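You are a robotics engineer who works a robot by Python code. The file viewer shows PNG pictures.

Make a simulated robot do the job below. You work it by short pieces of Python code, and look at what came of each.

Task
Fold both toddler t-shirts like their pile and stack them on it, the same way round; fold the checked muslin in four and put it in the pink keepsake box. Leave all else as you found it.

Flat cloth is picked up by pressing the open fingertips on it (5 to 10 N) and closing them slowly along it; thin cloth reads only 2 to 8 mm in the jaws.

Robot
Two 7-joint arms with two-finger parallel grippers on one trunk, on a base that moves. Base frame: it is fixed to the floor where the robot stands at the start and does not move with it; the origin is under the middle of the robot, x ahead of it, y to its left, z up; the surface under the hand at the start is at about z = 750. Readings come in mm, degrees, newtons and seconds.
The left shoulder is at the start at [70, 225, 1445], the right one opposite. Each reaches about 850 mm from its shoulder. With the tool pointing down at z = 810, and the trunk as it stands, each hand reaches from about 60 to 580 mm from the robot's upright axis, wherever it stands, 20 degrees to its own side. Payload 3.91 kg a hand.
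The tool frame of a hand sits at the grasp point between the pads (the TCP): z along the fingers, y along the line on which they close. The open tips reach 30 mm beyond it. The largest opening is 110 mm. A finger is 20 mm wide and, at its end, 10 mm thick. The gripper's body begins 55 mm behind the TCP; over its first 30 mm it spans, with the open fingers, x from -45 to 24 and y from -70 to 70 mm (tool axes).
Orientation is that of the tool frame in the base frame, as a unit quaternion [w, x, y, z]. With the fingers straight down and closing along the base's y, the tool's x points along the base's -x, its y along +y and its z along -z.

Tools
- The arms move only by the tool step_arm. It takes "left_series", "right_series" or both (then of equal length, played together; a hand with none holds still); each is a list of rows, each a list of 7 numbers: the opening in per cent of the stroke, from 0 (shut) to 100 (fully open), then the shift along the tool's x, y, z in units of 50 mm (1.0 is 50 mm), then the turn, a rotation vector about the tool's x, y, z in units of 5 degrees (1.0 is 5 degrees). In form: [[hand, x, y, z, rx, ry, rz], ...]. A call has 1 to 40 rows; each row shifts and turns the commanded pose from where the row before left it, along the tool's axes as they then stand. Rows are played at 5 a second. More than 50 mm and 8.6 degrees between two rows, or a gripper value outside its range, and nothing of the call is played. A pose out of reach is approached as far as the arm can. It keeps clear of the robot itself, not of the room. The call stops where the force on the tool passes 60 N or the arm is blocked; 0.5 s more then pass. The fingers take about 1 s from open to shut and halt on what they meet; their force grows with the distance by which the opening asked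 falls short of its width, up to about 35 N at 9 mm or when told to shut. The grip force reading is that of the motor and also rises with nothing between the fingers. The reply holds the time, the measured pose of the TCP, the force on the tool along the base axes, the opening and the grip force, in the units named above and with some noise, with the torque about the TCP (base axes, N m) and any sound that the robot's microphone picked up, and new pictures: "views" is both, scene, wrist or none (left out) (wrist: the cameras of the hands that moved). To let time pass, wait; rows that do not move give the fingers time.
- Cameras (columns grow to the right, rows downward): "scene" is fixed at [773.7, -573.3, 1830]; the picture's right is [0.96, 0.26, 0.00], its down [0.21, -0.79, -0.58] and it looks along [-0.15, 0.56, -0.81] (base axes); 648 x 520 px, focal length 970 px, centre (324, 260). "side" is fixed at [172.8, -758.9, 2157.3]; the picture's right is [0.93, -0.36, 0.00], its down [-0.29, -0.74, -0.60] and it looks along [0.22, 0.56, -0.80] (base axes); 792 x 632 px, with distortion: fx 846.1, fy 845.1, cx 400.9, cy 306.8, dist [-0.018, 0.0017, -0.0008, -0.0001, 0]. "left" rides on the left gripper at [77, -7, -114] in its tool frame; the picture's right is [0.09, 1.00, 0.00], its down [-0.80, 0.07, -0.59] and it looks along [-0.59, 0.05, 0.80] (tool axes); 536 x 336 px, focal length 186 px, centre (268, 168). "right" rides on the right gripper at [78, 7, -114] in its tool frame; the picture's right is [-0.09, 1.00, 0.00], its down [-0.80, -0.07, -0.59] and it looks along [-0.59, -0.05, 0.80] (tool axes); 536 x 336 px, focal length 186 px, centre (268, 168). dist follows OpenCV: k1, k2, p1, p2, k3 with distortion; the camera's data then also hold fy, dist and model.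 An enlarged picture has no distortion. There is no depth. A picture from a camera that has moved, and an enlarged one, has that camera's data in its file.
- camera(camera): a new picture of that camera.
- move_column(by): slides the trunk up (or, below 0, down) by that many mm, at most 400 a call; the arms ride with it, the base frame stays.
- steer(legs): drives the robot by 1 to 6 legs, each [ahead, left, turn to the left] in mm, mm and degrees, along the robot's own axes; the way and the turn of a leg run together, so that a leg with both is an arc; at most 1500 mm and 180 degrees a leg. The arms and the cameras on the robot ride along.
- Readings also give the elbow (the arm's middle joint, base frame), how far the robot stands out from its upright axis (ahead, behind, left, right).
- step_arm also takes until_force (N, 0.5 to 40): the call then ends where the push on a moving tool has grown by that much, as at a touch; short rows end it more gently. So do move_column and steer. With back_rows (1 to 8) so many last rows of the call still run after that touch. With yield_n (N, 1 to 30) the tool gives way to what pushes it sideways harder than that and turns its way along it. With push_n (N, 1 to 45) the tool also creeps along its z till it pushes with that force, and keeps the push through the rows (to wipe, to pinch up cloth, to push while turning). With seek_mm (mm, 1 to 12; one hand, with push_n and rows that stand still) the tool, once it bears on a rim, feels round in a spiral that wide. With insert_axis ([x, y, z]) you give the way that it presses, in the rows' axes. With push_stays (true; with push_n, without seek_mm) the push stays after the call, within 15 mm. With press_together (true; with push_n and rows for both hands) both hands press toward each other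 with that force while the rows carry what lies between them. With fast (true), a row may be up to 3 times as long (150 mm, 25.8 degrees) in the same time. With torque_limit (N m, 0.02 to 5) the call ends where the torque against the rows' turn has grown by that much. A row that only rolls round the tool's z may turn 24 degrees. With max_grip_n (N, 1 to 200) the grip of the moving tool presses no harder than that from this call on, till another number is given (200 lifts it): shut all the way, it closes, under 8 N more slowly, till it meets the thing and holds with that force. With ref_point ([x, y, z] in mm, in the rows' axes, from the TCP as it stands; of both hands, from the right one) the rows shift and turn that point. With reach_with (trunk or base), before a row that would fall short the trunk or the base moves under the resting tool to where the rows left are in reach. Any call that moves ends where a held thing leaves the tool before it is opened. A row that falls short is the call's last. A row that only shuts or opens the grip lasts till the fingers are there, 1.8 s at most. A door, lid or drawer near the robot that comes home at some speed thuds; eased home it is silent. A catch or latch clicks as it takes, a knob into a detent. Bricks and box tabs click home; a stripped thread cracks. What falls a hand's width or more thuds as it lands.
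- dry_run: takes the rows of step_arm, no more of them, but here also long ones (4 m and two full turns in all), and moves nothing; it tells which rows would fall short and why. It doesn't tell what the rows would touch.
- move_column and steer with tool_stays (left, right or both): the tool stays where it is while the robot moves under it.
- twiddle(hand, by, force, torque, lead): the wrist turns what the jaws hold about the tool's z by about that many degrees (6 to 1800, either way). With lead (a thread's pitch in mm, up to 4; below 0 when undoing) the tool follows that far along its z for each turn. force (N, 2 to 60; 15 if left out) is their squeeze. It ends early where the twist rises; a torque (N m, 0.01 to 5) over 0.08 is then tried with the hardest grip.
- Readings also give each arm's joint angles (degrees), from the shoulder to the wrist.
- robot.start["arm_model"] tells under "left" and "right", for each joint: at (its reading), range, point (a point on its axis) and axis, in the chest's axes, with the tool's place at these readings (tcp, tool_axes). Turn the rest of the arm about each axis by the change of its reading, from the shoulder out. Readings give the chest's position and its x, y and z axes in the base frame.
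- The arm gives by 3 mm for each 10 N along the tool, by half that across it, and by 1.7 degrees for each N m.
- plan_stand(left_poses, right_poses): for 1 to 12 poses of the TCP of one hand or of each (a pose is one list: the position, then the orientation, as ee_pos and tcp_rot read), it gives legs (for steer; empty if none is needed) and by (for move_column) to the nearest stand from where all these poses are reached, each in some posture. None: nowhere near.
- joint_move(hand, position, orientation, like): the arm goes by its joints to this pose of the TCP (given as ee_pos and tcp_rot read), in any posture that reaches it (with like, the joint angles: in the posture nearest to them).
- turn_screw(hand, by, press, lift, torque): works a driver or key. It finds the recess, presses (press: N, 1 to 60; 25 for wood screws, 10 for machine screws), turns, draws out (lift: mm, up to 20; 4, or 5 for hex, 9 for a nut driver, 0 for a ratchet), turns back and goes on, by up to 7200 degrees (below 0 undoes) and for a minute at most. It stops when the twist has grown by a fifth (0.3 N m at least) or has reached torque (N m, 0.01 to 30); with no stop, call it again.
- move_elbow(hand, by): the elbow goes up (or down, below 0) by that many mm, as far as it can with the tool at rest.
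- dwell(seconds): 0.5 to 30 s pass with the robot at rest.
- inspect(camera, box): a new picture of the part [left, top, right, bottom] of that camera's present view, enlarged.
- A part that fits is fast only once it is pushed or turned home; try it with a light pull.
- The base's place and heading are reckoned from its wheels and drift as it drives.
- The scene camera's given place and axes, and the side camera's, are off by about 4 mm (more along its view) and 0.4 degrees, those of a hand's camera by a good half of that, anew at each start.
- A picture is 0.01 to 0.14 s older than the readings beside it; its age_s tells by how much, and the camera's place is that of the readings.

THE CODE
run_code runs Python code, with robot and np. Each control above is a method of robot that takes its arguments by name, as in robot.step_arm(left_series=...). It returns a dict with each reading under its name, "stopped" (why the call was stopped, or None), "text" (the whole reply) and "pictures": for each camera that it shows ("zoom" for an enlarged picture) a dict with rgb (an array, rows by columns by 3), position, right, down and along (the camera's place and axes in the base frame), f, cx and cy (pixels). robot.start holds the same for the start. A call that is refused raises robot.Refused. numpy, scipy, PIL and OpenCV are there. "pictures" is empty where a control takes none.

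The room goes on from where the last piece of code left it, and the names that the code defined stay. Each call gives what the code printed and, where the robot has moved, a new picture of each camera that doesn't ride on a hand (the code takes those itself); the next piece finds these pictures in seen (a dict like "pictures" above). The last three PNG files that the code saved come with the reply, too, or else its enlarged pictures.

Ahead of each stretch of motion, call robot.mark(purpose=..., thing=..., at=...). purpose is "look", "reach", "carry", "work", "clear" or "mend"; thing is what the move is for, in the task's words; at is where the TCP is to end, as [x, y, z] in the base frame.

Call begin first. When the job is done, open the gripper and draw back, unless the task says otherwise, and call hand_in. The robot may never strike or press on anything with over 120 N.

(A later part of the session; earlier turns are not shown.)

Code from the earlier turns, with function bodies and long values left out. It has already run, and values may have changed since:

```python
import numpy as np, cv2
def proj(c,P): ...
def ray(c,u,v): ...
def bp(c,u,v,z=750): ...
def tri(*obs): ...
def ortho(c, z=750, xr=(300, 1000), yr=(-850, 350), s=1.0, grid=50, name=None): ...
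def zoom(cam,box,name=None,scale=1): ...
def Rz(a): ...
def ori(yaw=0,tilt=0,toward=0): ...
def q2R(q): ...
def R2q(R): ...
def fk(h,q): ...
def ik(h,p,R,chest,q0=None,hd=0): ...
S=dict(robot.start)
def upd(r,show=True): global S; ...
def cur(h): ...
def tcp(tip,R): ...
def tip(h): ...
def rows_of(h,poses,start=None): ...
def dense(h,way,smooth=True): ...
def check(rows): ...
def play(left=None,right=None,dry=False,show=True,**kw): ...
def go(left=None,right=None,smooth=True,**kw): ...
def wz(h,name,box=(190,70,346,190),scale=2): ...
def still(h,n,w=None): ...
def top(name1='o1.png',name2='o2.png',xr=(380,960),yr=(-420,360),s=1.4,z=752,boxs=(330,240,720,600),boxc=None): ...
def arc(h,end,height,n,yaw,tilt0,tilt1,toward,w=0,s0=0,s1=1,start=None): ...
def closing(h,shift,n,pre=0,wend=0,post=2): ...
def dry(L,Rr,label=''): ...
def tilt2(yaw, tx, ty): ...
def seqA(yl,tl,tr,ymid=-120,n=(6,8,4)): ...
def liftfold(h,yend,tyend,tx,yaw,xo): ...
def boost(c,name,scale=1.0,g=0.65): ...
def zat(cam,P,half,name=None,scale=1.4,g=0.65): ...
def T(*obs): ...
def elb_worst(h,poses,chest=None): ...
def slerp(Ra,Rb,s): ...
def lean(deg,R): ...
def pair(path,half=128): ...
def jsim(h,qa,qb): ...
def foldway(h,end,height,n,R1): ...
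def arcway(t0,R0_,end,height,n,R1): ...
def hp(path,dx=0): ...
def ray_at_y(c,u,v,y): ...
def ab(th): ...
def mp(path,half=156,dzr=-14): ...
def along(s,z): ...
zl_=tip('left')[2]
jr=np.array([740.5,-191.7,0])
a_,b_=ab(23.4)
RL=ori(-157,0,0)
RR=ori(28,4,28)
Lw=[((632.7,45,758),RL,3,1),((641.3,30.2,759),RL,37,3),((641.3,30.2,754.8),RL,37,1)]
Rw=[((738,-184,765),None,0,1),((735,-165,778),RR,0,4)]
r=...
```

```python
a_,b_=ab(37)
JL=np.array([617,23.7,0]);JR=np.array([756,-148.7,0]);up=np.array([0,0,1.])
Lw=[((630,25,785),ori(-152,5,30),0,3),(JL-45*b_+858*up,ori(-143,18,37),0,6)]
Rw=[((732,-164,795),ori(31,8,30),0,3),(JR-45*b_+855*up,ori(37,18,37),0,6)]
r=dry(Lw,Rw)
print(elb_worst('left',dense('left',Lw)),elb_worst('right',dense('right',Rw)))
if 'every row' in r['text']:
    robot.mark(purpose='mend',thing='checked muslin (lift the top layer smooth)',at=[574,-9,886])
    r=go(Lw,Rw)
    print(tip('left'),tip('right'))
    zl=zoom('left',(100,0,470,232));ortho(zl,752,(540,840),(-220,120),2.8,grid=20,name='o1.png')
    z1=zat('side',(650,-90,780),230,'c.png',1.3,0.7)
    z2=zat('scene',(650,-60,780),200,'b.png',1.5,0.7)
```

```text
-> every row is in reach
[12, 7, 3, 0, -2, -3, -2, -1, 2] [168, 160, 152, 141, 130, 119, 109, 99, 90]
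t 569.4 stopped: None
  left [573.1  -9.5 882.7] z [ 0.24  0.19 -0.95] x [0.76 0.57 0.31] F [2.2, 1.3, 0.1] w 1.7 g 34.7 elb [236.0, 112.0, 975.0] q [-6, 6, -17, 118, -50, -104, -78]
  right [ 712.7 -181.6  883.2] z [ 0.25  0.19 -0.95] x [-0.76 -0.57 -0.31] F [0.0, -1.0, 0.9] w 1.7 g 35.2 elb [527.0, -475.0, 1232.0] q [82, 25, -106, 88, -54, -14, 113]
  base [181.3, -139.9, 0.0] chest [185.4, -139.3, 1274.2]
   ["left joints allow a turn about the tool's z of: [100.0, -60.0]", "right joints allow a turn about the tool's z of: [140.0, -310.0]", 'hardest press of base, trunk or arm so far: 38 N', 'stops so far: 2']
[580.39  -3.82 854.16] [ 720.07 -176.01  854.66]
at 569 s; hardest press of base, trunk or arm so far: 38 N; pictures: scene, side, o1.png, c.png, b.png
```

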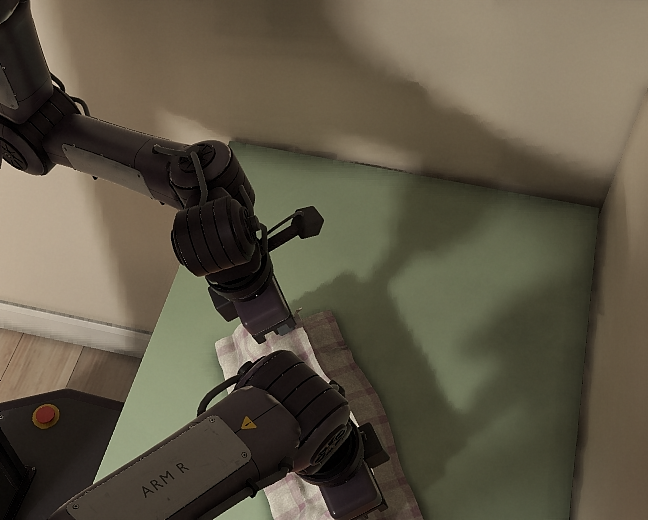

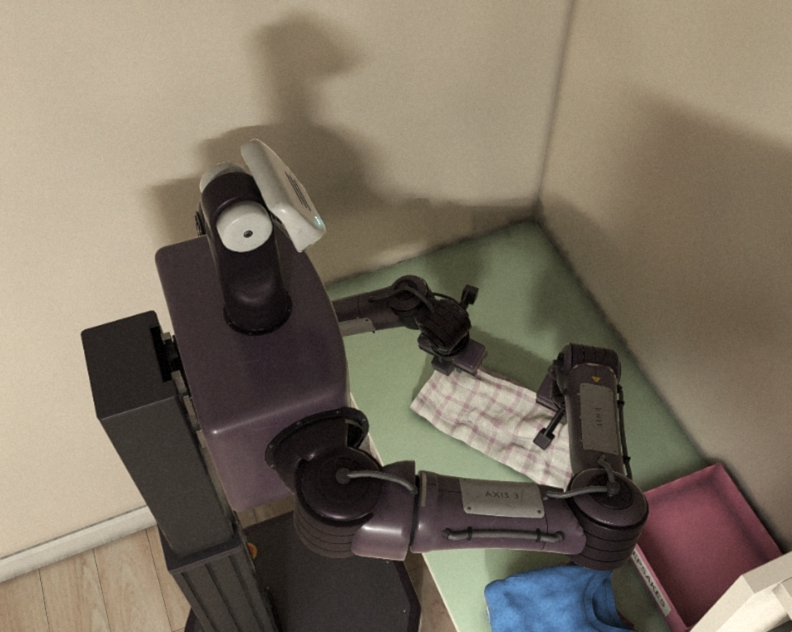

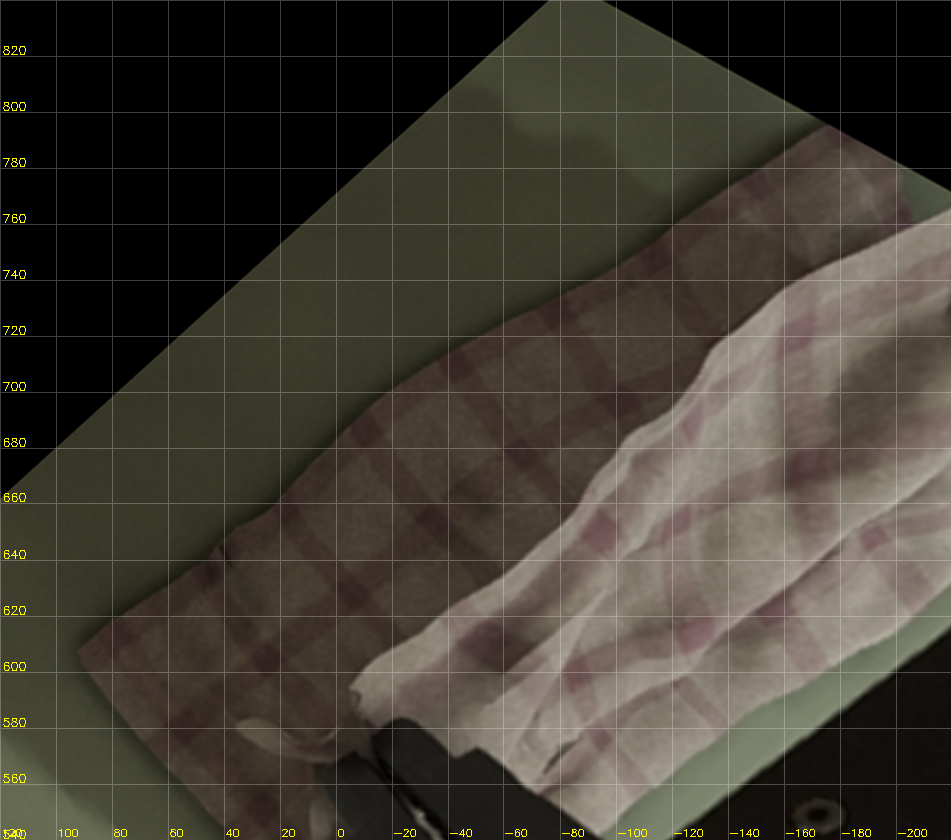

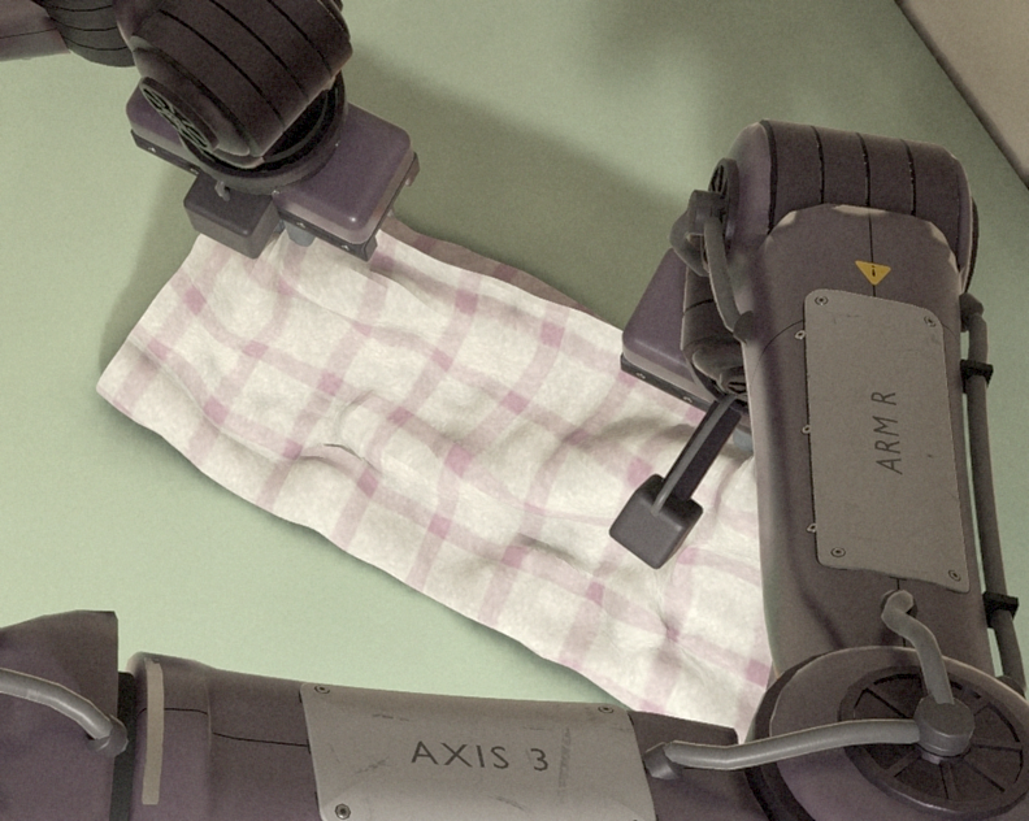

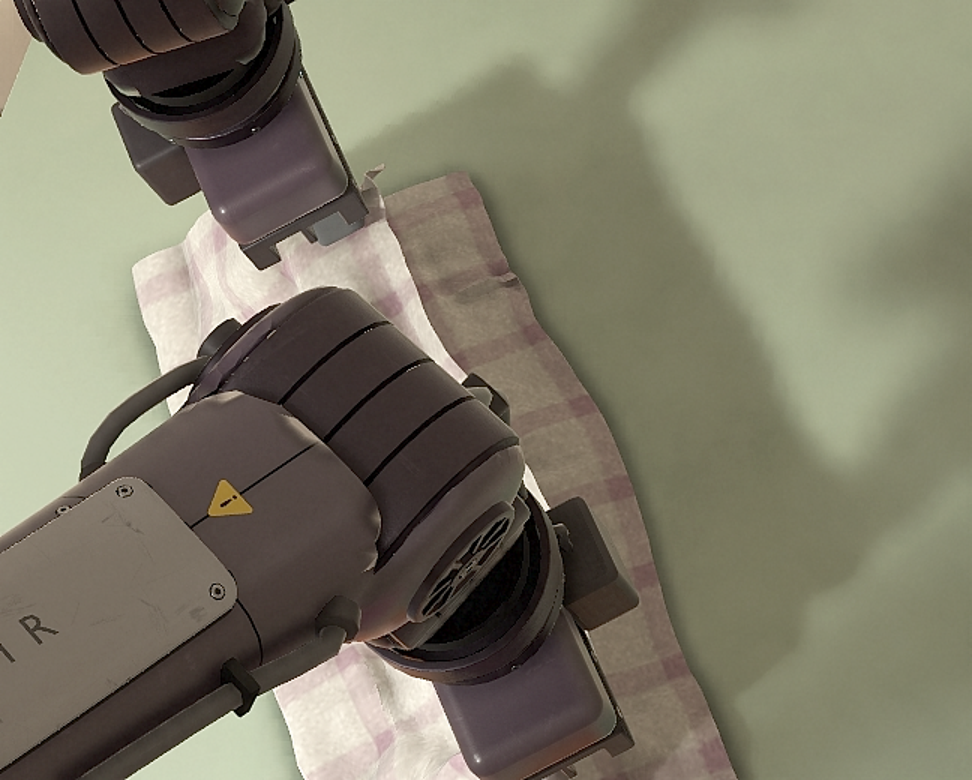

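```python
a_,b_=ab(35.2)
JL=np.array([617.5,28.5,0]);JR=np.array([752,-148.2,0])
RL=ori(-144.8,0,0);RR=ori(35.2,7,35.2)
Lw=[(JL-12*b_+808*up,ori(-144.8,8,35),0,4),(JL+762*up,RL,0,4),(JL+750.7*up,RL,0,2),(JL+18*a_+750.7*up,RL,36,6),(JL+19*a_+790*up,RL,38,3),((706,-45,798),RL,38,5)]
Rw=[(JR-12*b_+808*up,ori(35.2,12,35),0,4),(JR+762*up,RR,0,4),(JR+751.4*up,RR,0,2),(JR-18*a_+751.4*up,RR,36,6),(JR-19*a_+790*up,RR,38,3),((680,-185,805),ori(35.2,3,35),38,3),((602,-122,798),ori(35.2,0,0),38,2)]
Rw[-2]=((670,-180,805),ori(35.2,3,35),38,3)
Lw[-1]=((665,20,800),RL,38,3);Lw.append(((706,-45,798),RL,38,3));Rw[-1]=((602,-122,798),ori(35.2,0,0),38,3)
r=dry(Lw,Rw)
if 'every row' in r['text']:
    robot.mark(purpose='mend',thing='checked muslin (lay the top layer true)',at=[617,28,781])
    r=go(Lw[:5],Rw[:5],smooth=False)
    zl=zoom('left',(130,20,500,252));ortho(zl,753,(520,800),(-160,120),3.2,grid=20,name='o1.png')
    zr=zoom('right',(100,0,470,232));ortho(zr,753,(590,840),(-300,-20),3.2,grid=20,name='o2.png')
    z1=zat('side',(650,-90,760),230,'c.png',1.3,0.7)
```

```text
-> every row is in reach
t 573.8 stopped: None
  left [606.9  44.3 819.7] z [ 0.   -0.01 -1.  ] x [ 0.82  0.58 -0.  ] F [1.4, 0.6, -1.4] w 39.1 g 0.0 elb [267.0, 38.0, 979.0] q [-1, -10, 10, 100, -52, -102, -104]
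  right [ 761.1 -165.8  819.4] z [ 0.1   0.07 -0.99] x [-0.81 -0.57 -0.13] F [-0.1, -1.6, 0.2] w 38.6 g 0.2 elb [541.0, -367.0, 1199.0] q [77, 4, -109, 51, -59, 0, 104]
  base [181.3, -139.9, 0.0] chest [186.0, -138.8, 1275.3]
   ["left joints allow a turn about the tool's z of: [0.0, -100.0]", "right joints allow a turn about the tool's z of: [180.0, -300.0]", 'hardest press of base, trunk or arm so far: 38 N', 'stops so far: 2']
at 574 s; hardest press of base, trunk or arm so far: 38 N; pictures: scene, side, o1.png, o2.png, c.png
```

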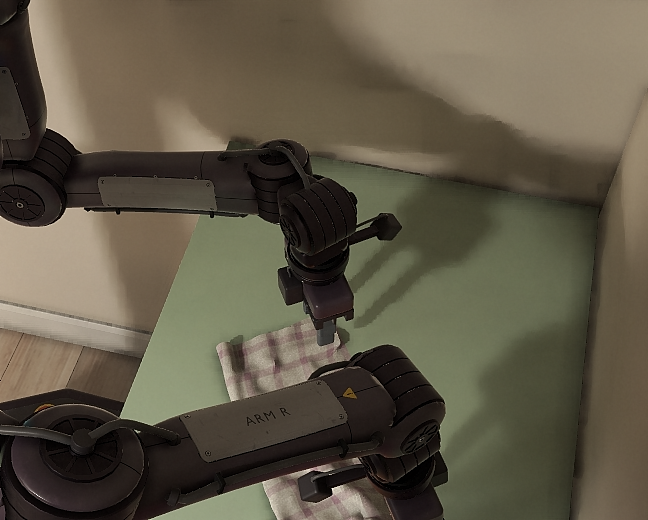

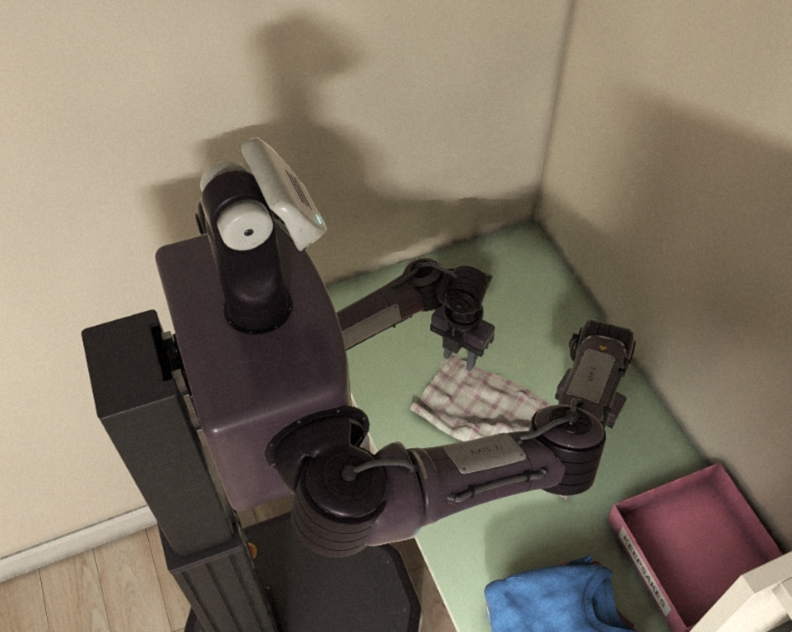

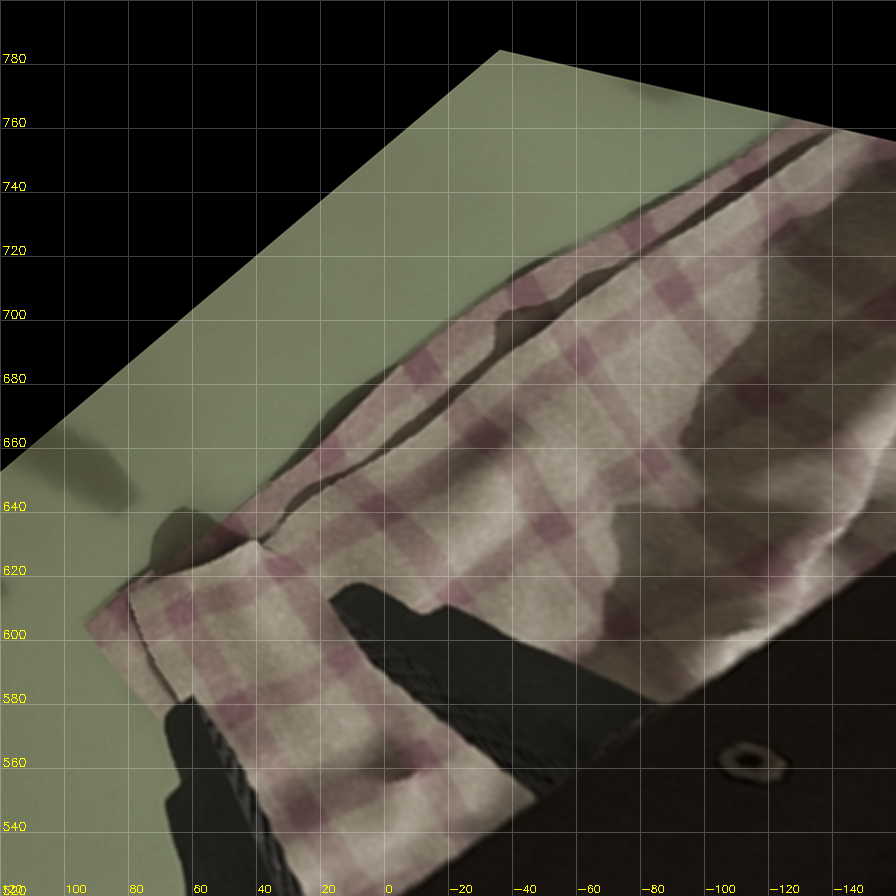

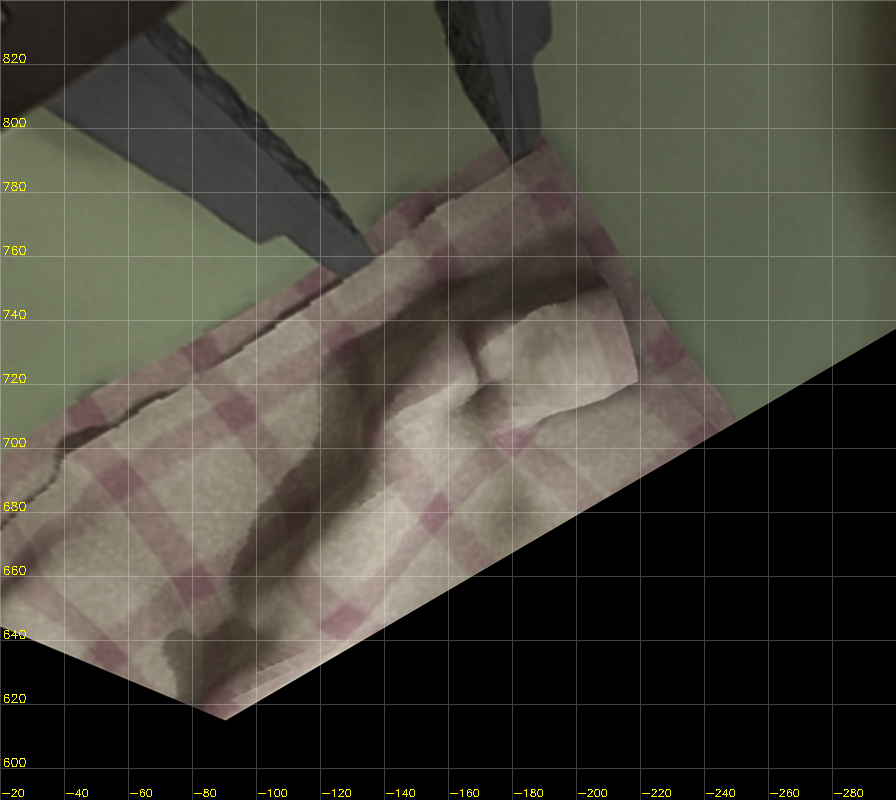

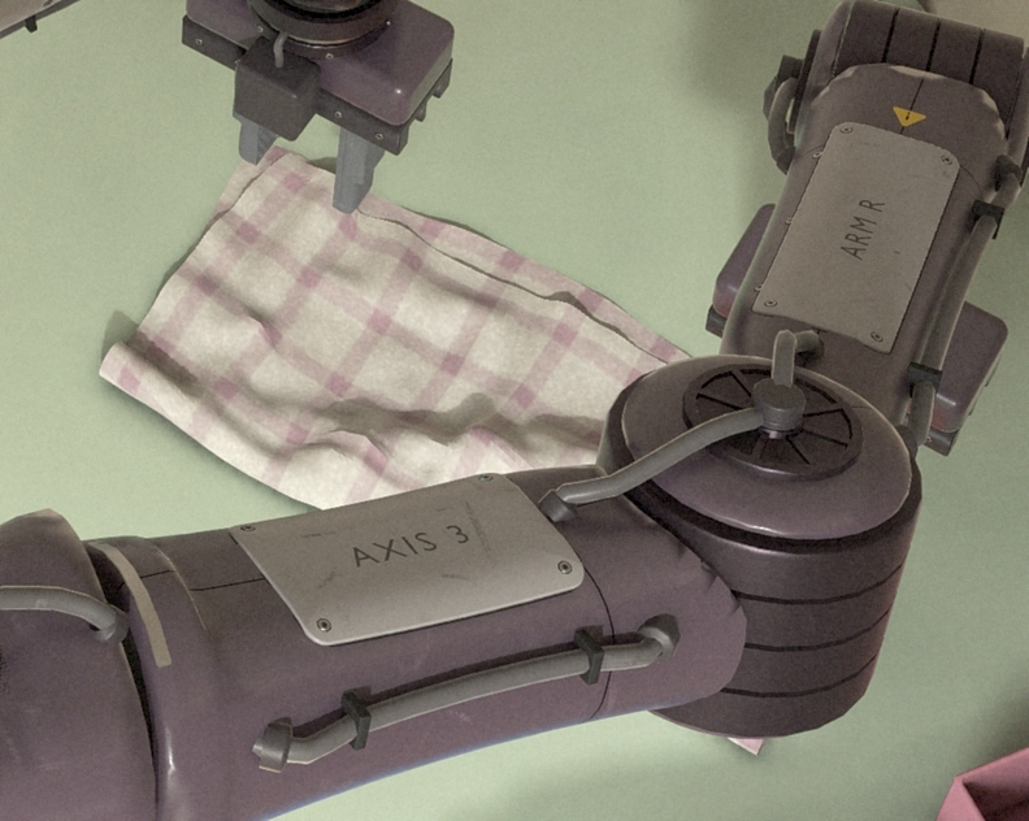

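```python
RL=ori(-144.8,0,0);RR=ori(35.2,0,0)
Lw=[((668,20,800),RL,38,3),((710,-43,790),RL,38,3),((711,-44,775),RL,38,1)]
Rw=[((675,-182,810),ori(35.2,3,35),38,3),((602,-124,805),RR,38,3),((598,-122,795),RR,38,1)]
r=dry(Lw,Rw)
if 'every row' in r['text']:
    robot.mark(purpose='reach',thing='checked muslin (middle line, second fold)',at=[711,-44,805])
    r=go(Lw,Rw)
    zl=zoom('left',(130,50,400,220));ortho(zl,752,(650,770),(-120,30),6,grid=10,name='o1.png')
    zr=zoom('right',(60,0,480,262));ortho(zr,756,(460,760),(-310,40),2.9,grid=20,name='o2.png')
    z1=zat('scene',(650,-90,760),170,'c.png',1.5,0.7)
```

```text
-> every row is in reach
t 575.7 stopped: None
  left [711.9 -43.7 804.5] z [-0.01  0.   -1.  ] x [ 0.82  0.58 -0.  ] F [0.6, 0.3, -0.2] w 39.1 g 0.1 elb [379.0, 58.0, 1004.0] q [22, -5, -8, 70, -42, -93, -94]
  right [ 596.8 -121.   825.5] z [-0.01  0.   -1.  ] x [-0.82 -0.58  0.01] F [1.3, -2.0, 1.5] w 38.6 g 0.0 elb [539.0, -383.0, 1193.0] q [75, 7, -107, 82, -70, -12, 130]
  base [181.3, -139.9, 0.0] chest [186.4, -138.9, 1274.2]
   ["left joints allow a turn about the tool's z of: [140.0, -140.0]", "right joints allow a turn about the tool's z of: [50.0, -160.0]", 'hardest press of base, trunk or arm so far: 38 N', 'stops so far: 2']
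at 576 s; hardest press of base, trunk or arm so far: 38 N; pictures: scene, side, o1.png, o2.png, c.png
```

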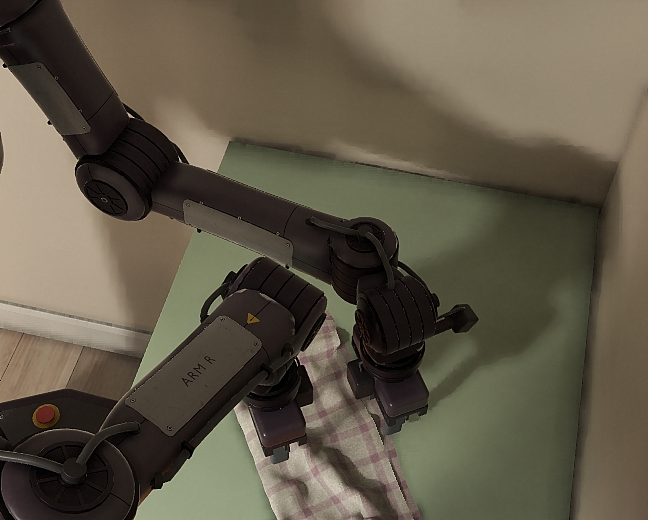

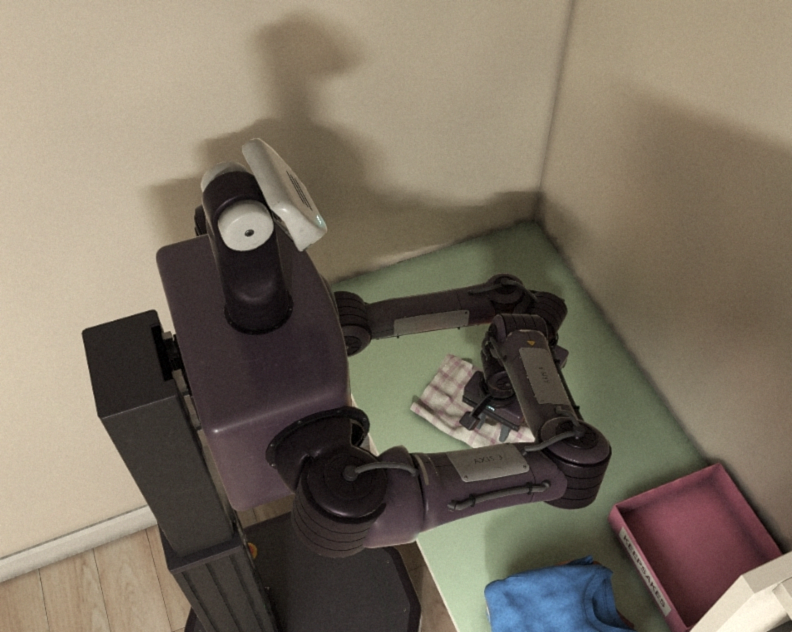

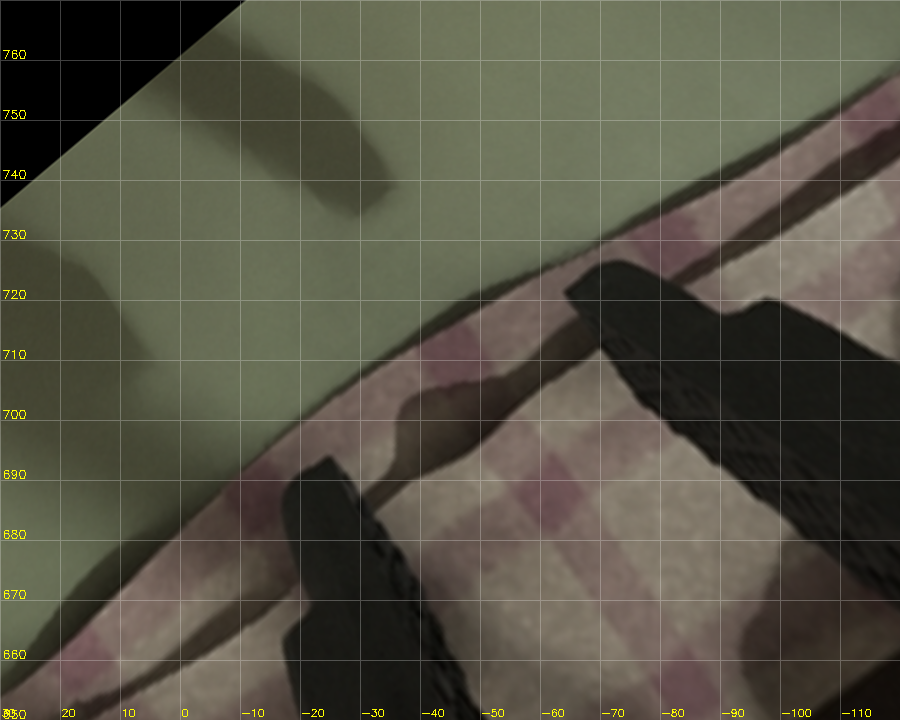

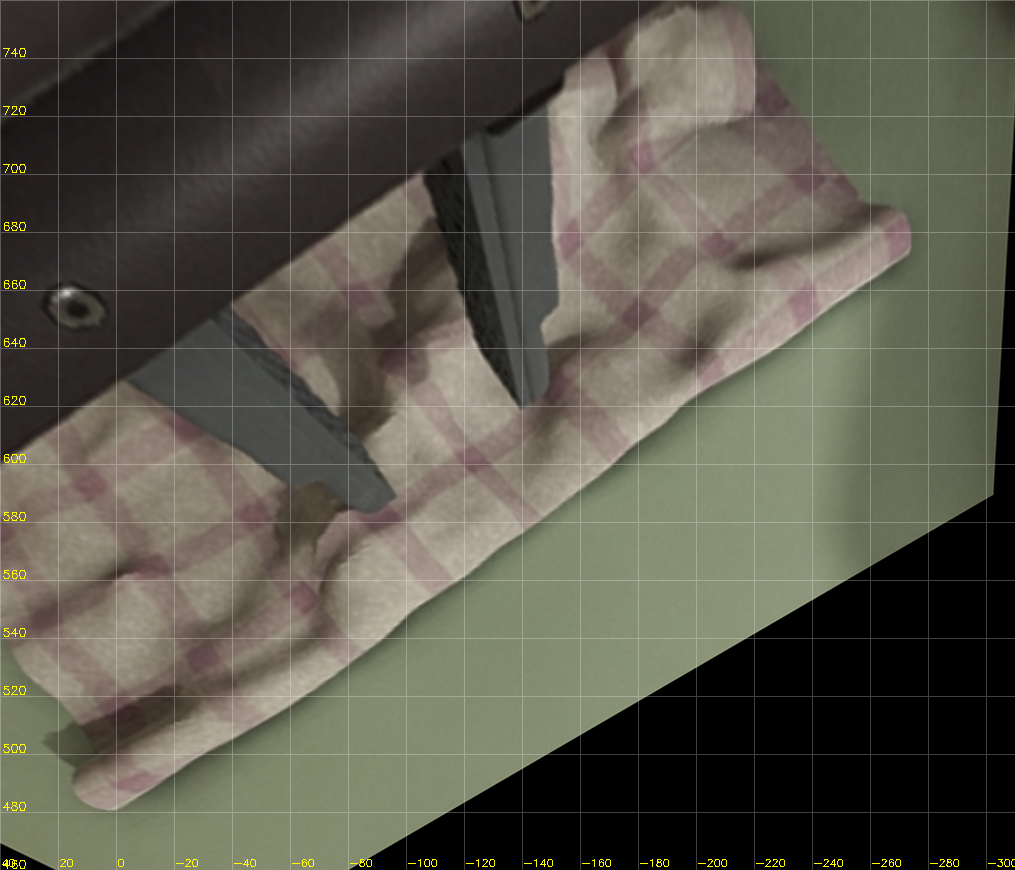

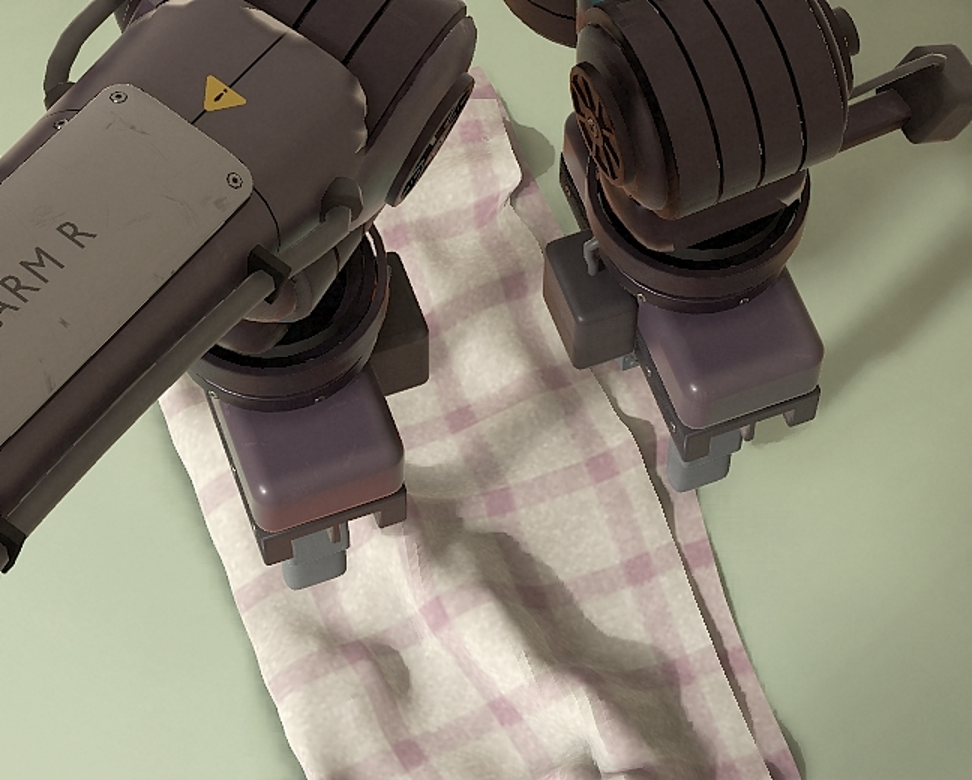

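```python
PR=np.array([588,-128,0.])
robot.mark(purpose='reach',thing='checked muslin (pinch beside the crease)',at=[588,-128,781])
r=go(None,[(PR+[0,0,765],RR,38,2),(PR+[0,0,754],RR,38,2)],smooth=False,show=False)
print(tip('right'),cur('right')[1][:,2].round(4))
r=play(None,closing('right',(0,0,0),13,pre=3,post=3),push_n=9)
if S['right_gripper_width']>0.9:
    robot.mark(purpose='work',thing='checked muslin (smooth the top layer)',at=[572,-139,788])
    r=go(None,[(PR+[0,0,760],RR,0,1),(PR-20*b_+[0,0,761],RR,0,3)],smooth=False)
zl=zoom('left',(130,50,400,220));ortho(zl,752,(650,770),(-120,30),6,grid=10,name='o1.png')
z3=wz('right','a.png',(100,30,440,240),1.8)
z1=zat('scene',(650,-90,760),170,'c.png',1.5,0.7)
```

```text
[ 588.4 -128.5  754.2] [ 0.  0. -1.]
t 585.0 stopped: None
  left [711.2 -43.7 804.7] z [-0.  0. -1.] x [ 0.82  0.58 -0.  ] F [0.9, 1.6, -0.3] w 39.1 g 0.1 elb [379.0, 58.0, 1004.0] q [22, -5, -8, 70, -42, -93, -94]
  right [ 589.6 -127.5  781.3] z [ 0.01 -0.   -1.  ] x [-0.82 -0.58 -0.  ] F [0.7, -0.4, 8.9] w 1.7 g 34.8 elb [531.0, -381.0, 1168.0] q [71, 7, -110, 78, -65, -15, 126]
  base [181.3, -139.9, 0.0] chest [185.3, -139.0, 1274.2]
   ["right joints allow a turn about the tool's z of: [70.0, -320.0]", 'hardest press of base, trunk or arm so far: 38 N', 'stops so far: 2']
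t 586.3 stopped: None
  left [711.  -44.  804.6] z [-0.  0. -1.] x [ 0.82  0.58 -0.  ] F [0.4, 0.6, 0.2] w 39.1 g 0.0 elb [378.0, 58.0, 1003.0] q [21, -5, -8, 70, -42, -93, -94]
  right [ 571.3 -141.1  787. ] z [-0.01  0.   -1.  ] x [-0.82 -0.57  0.  ] F [1.4, 0.8, 0.0] w 1.7 g 35.2 elb [529.0, -401.0, 1169.0] q [71, 10, -109, 84, -65, -17, 128]
  base [181.3, -139.9, 0.0] chest [186.0, -139.3, 1274.2]
   ["right joints allow a turn about the tool's z of: [50.0, -320.0]", 'hardest press of base, trunk or arm so far: 38 N', 'stops so far: 2']
at 586 s; hardest press of base, trunk or arm so far: 38 N; pictures: scene, side, o1.png, a.png, c.png
```

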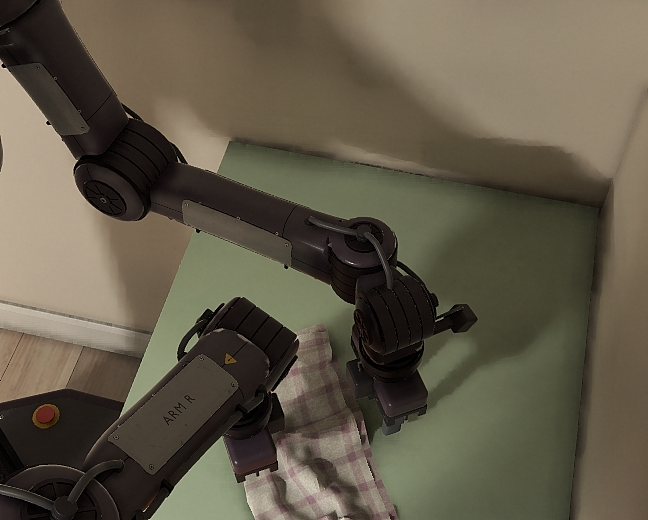

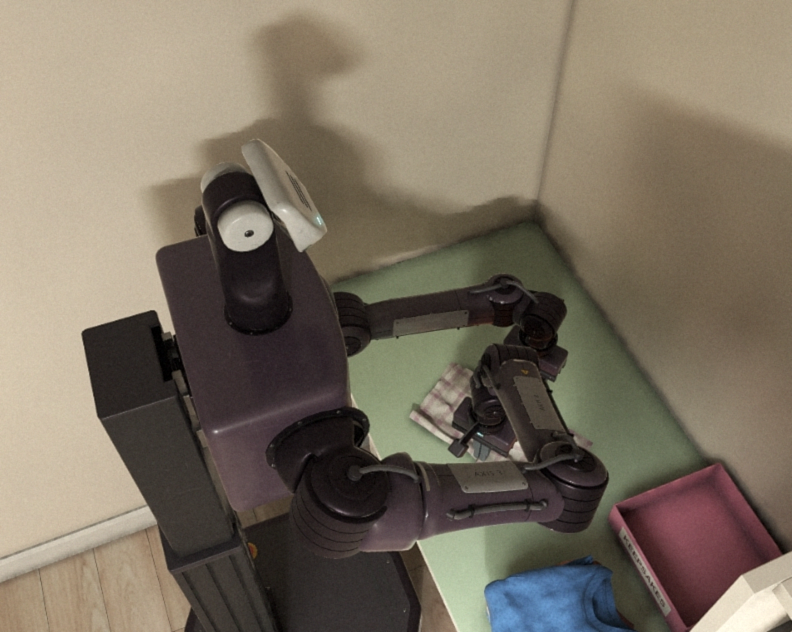

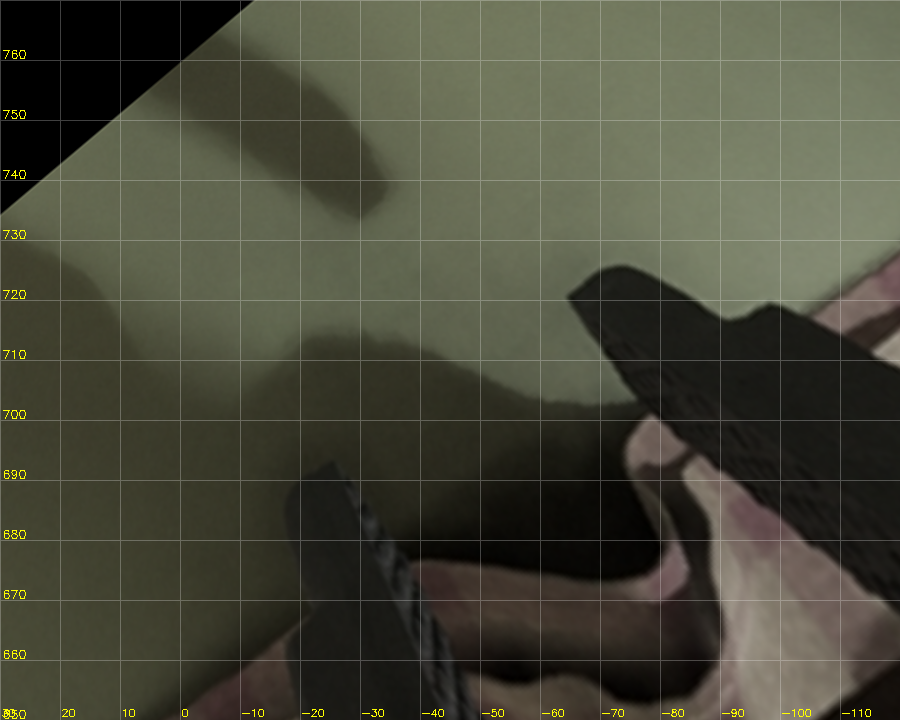

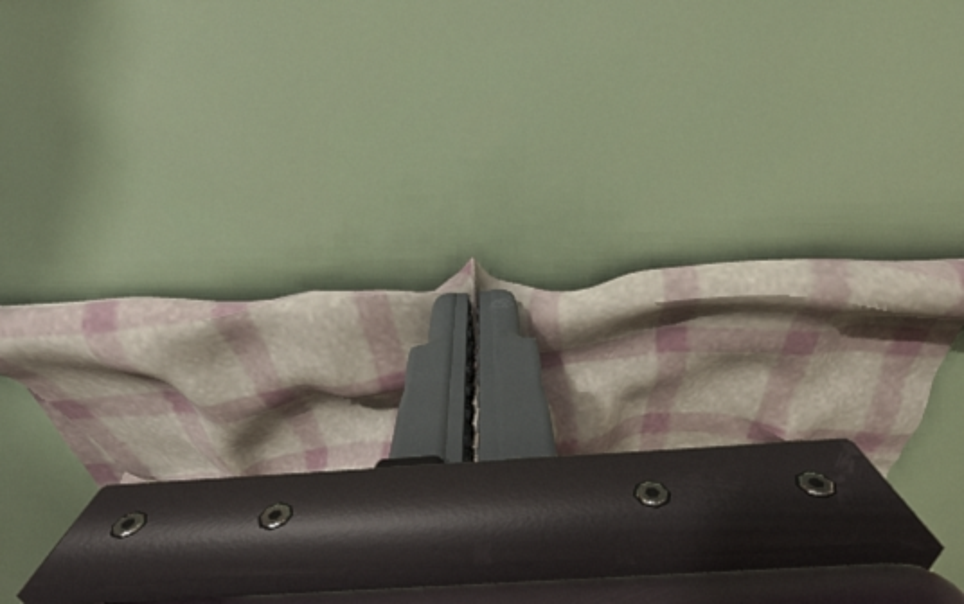

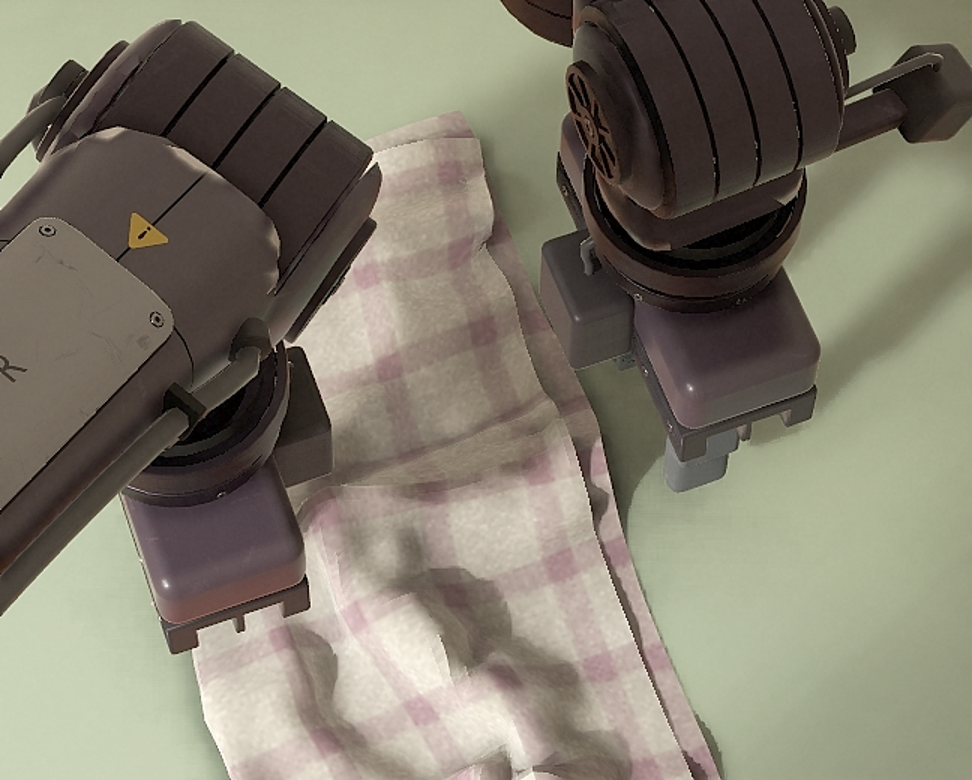

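```python
zl=wz('left','b.png',(200,110,340,198),1.8)
z1=zat('scene',(685,-70,765),60,'c.png',1.5,0.7)
```

```text
at 586 s; hardest press of base, trunk or arm so far: 38 N; pictures: b.png, c.png
```

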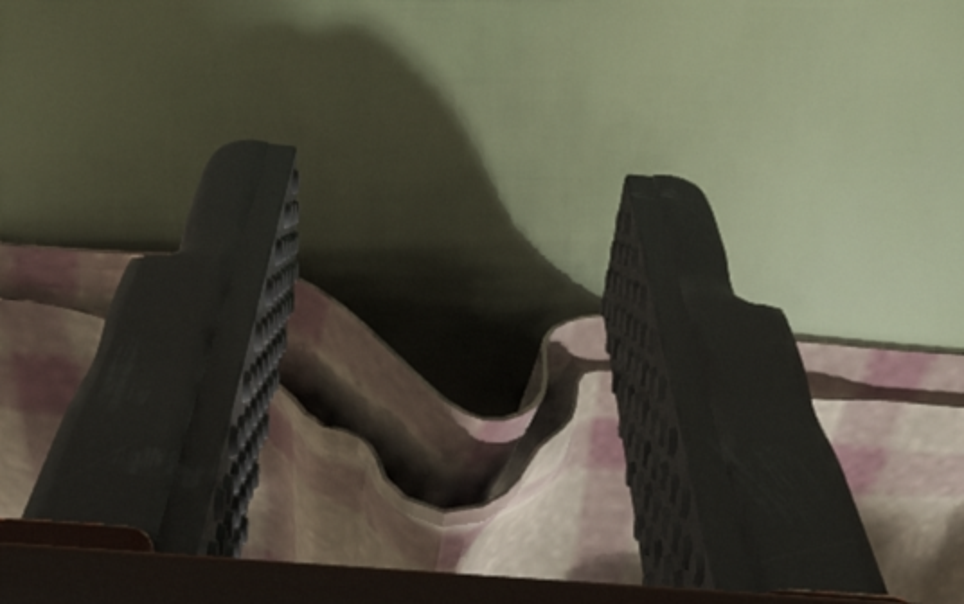

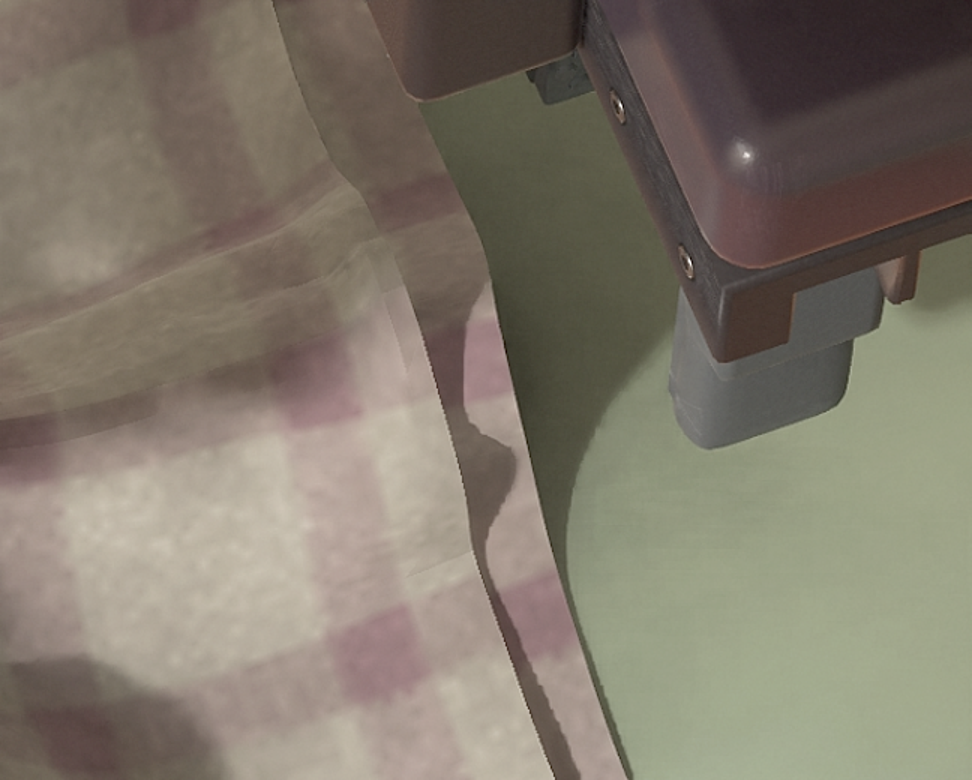

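```python
zl['sc']=1.8
print('bottom s5 edge',T((zl,500,420),(z1,508,355)))
print('bottom s6 edge',T((zl,612,318),(z1,566,602)))
print('bottom s4 edge',T((zl,310,283),(z1,455,188)))
print('top s5 stripe',T((zl,450,548),(z1,318,385)))
print('top s5 edge',T((zl,450,510),(z1,420,350)))
print('top s6 stripe',T((zl,612,440),(z1,378,655)))
print(tip('left'),tip('right'))
```

```text
bottom s5 edge (array([687., -68., 774.]), 2.5)
bottom s6 edge (array([699., -84., 743.]), 2.2)
bottom s4 edge (array([675., -39., 753.]), 9.2)
top s5 stripe (array([665., -79., 775.]), 1.4)
top s5 edge (array([675., -72., 779.]), 6.9)
top s6 stripe (array([ 680., -100.,  746.]), 6.3)
[710.92 -43.96 774.6 ] [ 571.15 -141.02  757.  ]
at 586 s; hardest press of base, trunk or arm so far: 38 N; pictures: none, as the robot has not moved
```

```python
PL=np.array([676,-70.5,0.]);RL=ori(-146,0,0)
Lw=[(PL+[0,0,772],RL,43,3),(PL+[0,0,754],RL,43,3)]
r=dry(Lw,None)
if 'every row' in r['text']:
    robot.mark(purpose='reach',thing='checked muslin (both layers at the middle line)',at=[676,-70,781])
    r=go(Lw,None,smooth=False,show=False)
    print(tip('left'),cur('left')[1][:,2].round(4))
    z0=wz('left','b.png',(170,70,370,196),1.8)
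    r=play(closing('left',(0,0,0),12,pre=3,post=3),None,push_n=7)
    print(tip('left'))
    z3=wz('left','a.png',(170,70,370,196),1.8)
```

```text
-> every row is in reach
[676.23 -70.16 753.9 ] [-0.  0. -1.]
t 595.1 stopped: None
  left [676.8 -70.3 781.4] z [ 0.01  0.   -1.  ] x [0.82 0.57 0.01] F [0.2, 0.3, 8.2] w 3.2 g 35.4 elb [355.0, 62.0, 993.0] q [16, -4, -14, 73, -42, -90, -89]
  right [ 570.6 -141.   787.5] z [-0.01  0.   -1.  ] x [-0.82 -0.57  0.  ] F [0.9, 0.7, 0.1] w 1.7 g 35.2 elb [529.0, -401.0, 1169.0] q [71, 10, -109, 84, -66, -17, 128]
  base [181.3, -139.9, 0.0] chest [185.0, -139.2, 1274.2]
   ["left joints allow a turn about the tool's z of: [180.0, -130.0]", 'hardest press of base, trunk or arm so far: 38 N', 'stops so far: 2']
[676.95 -70.19 751.4 ]
at 595 s; hardest press of base, trunk or arm so far: 38 N; pictures: scene, side, b.png, a.png
```

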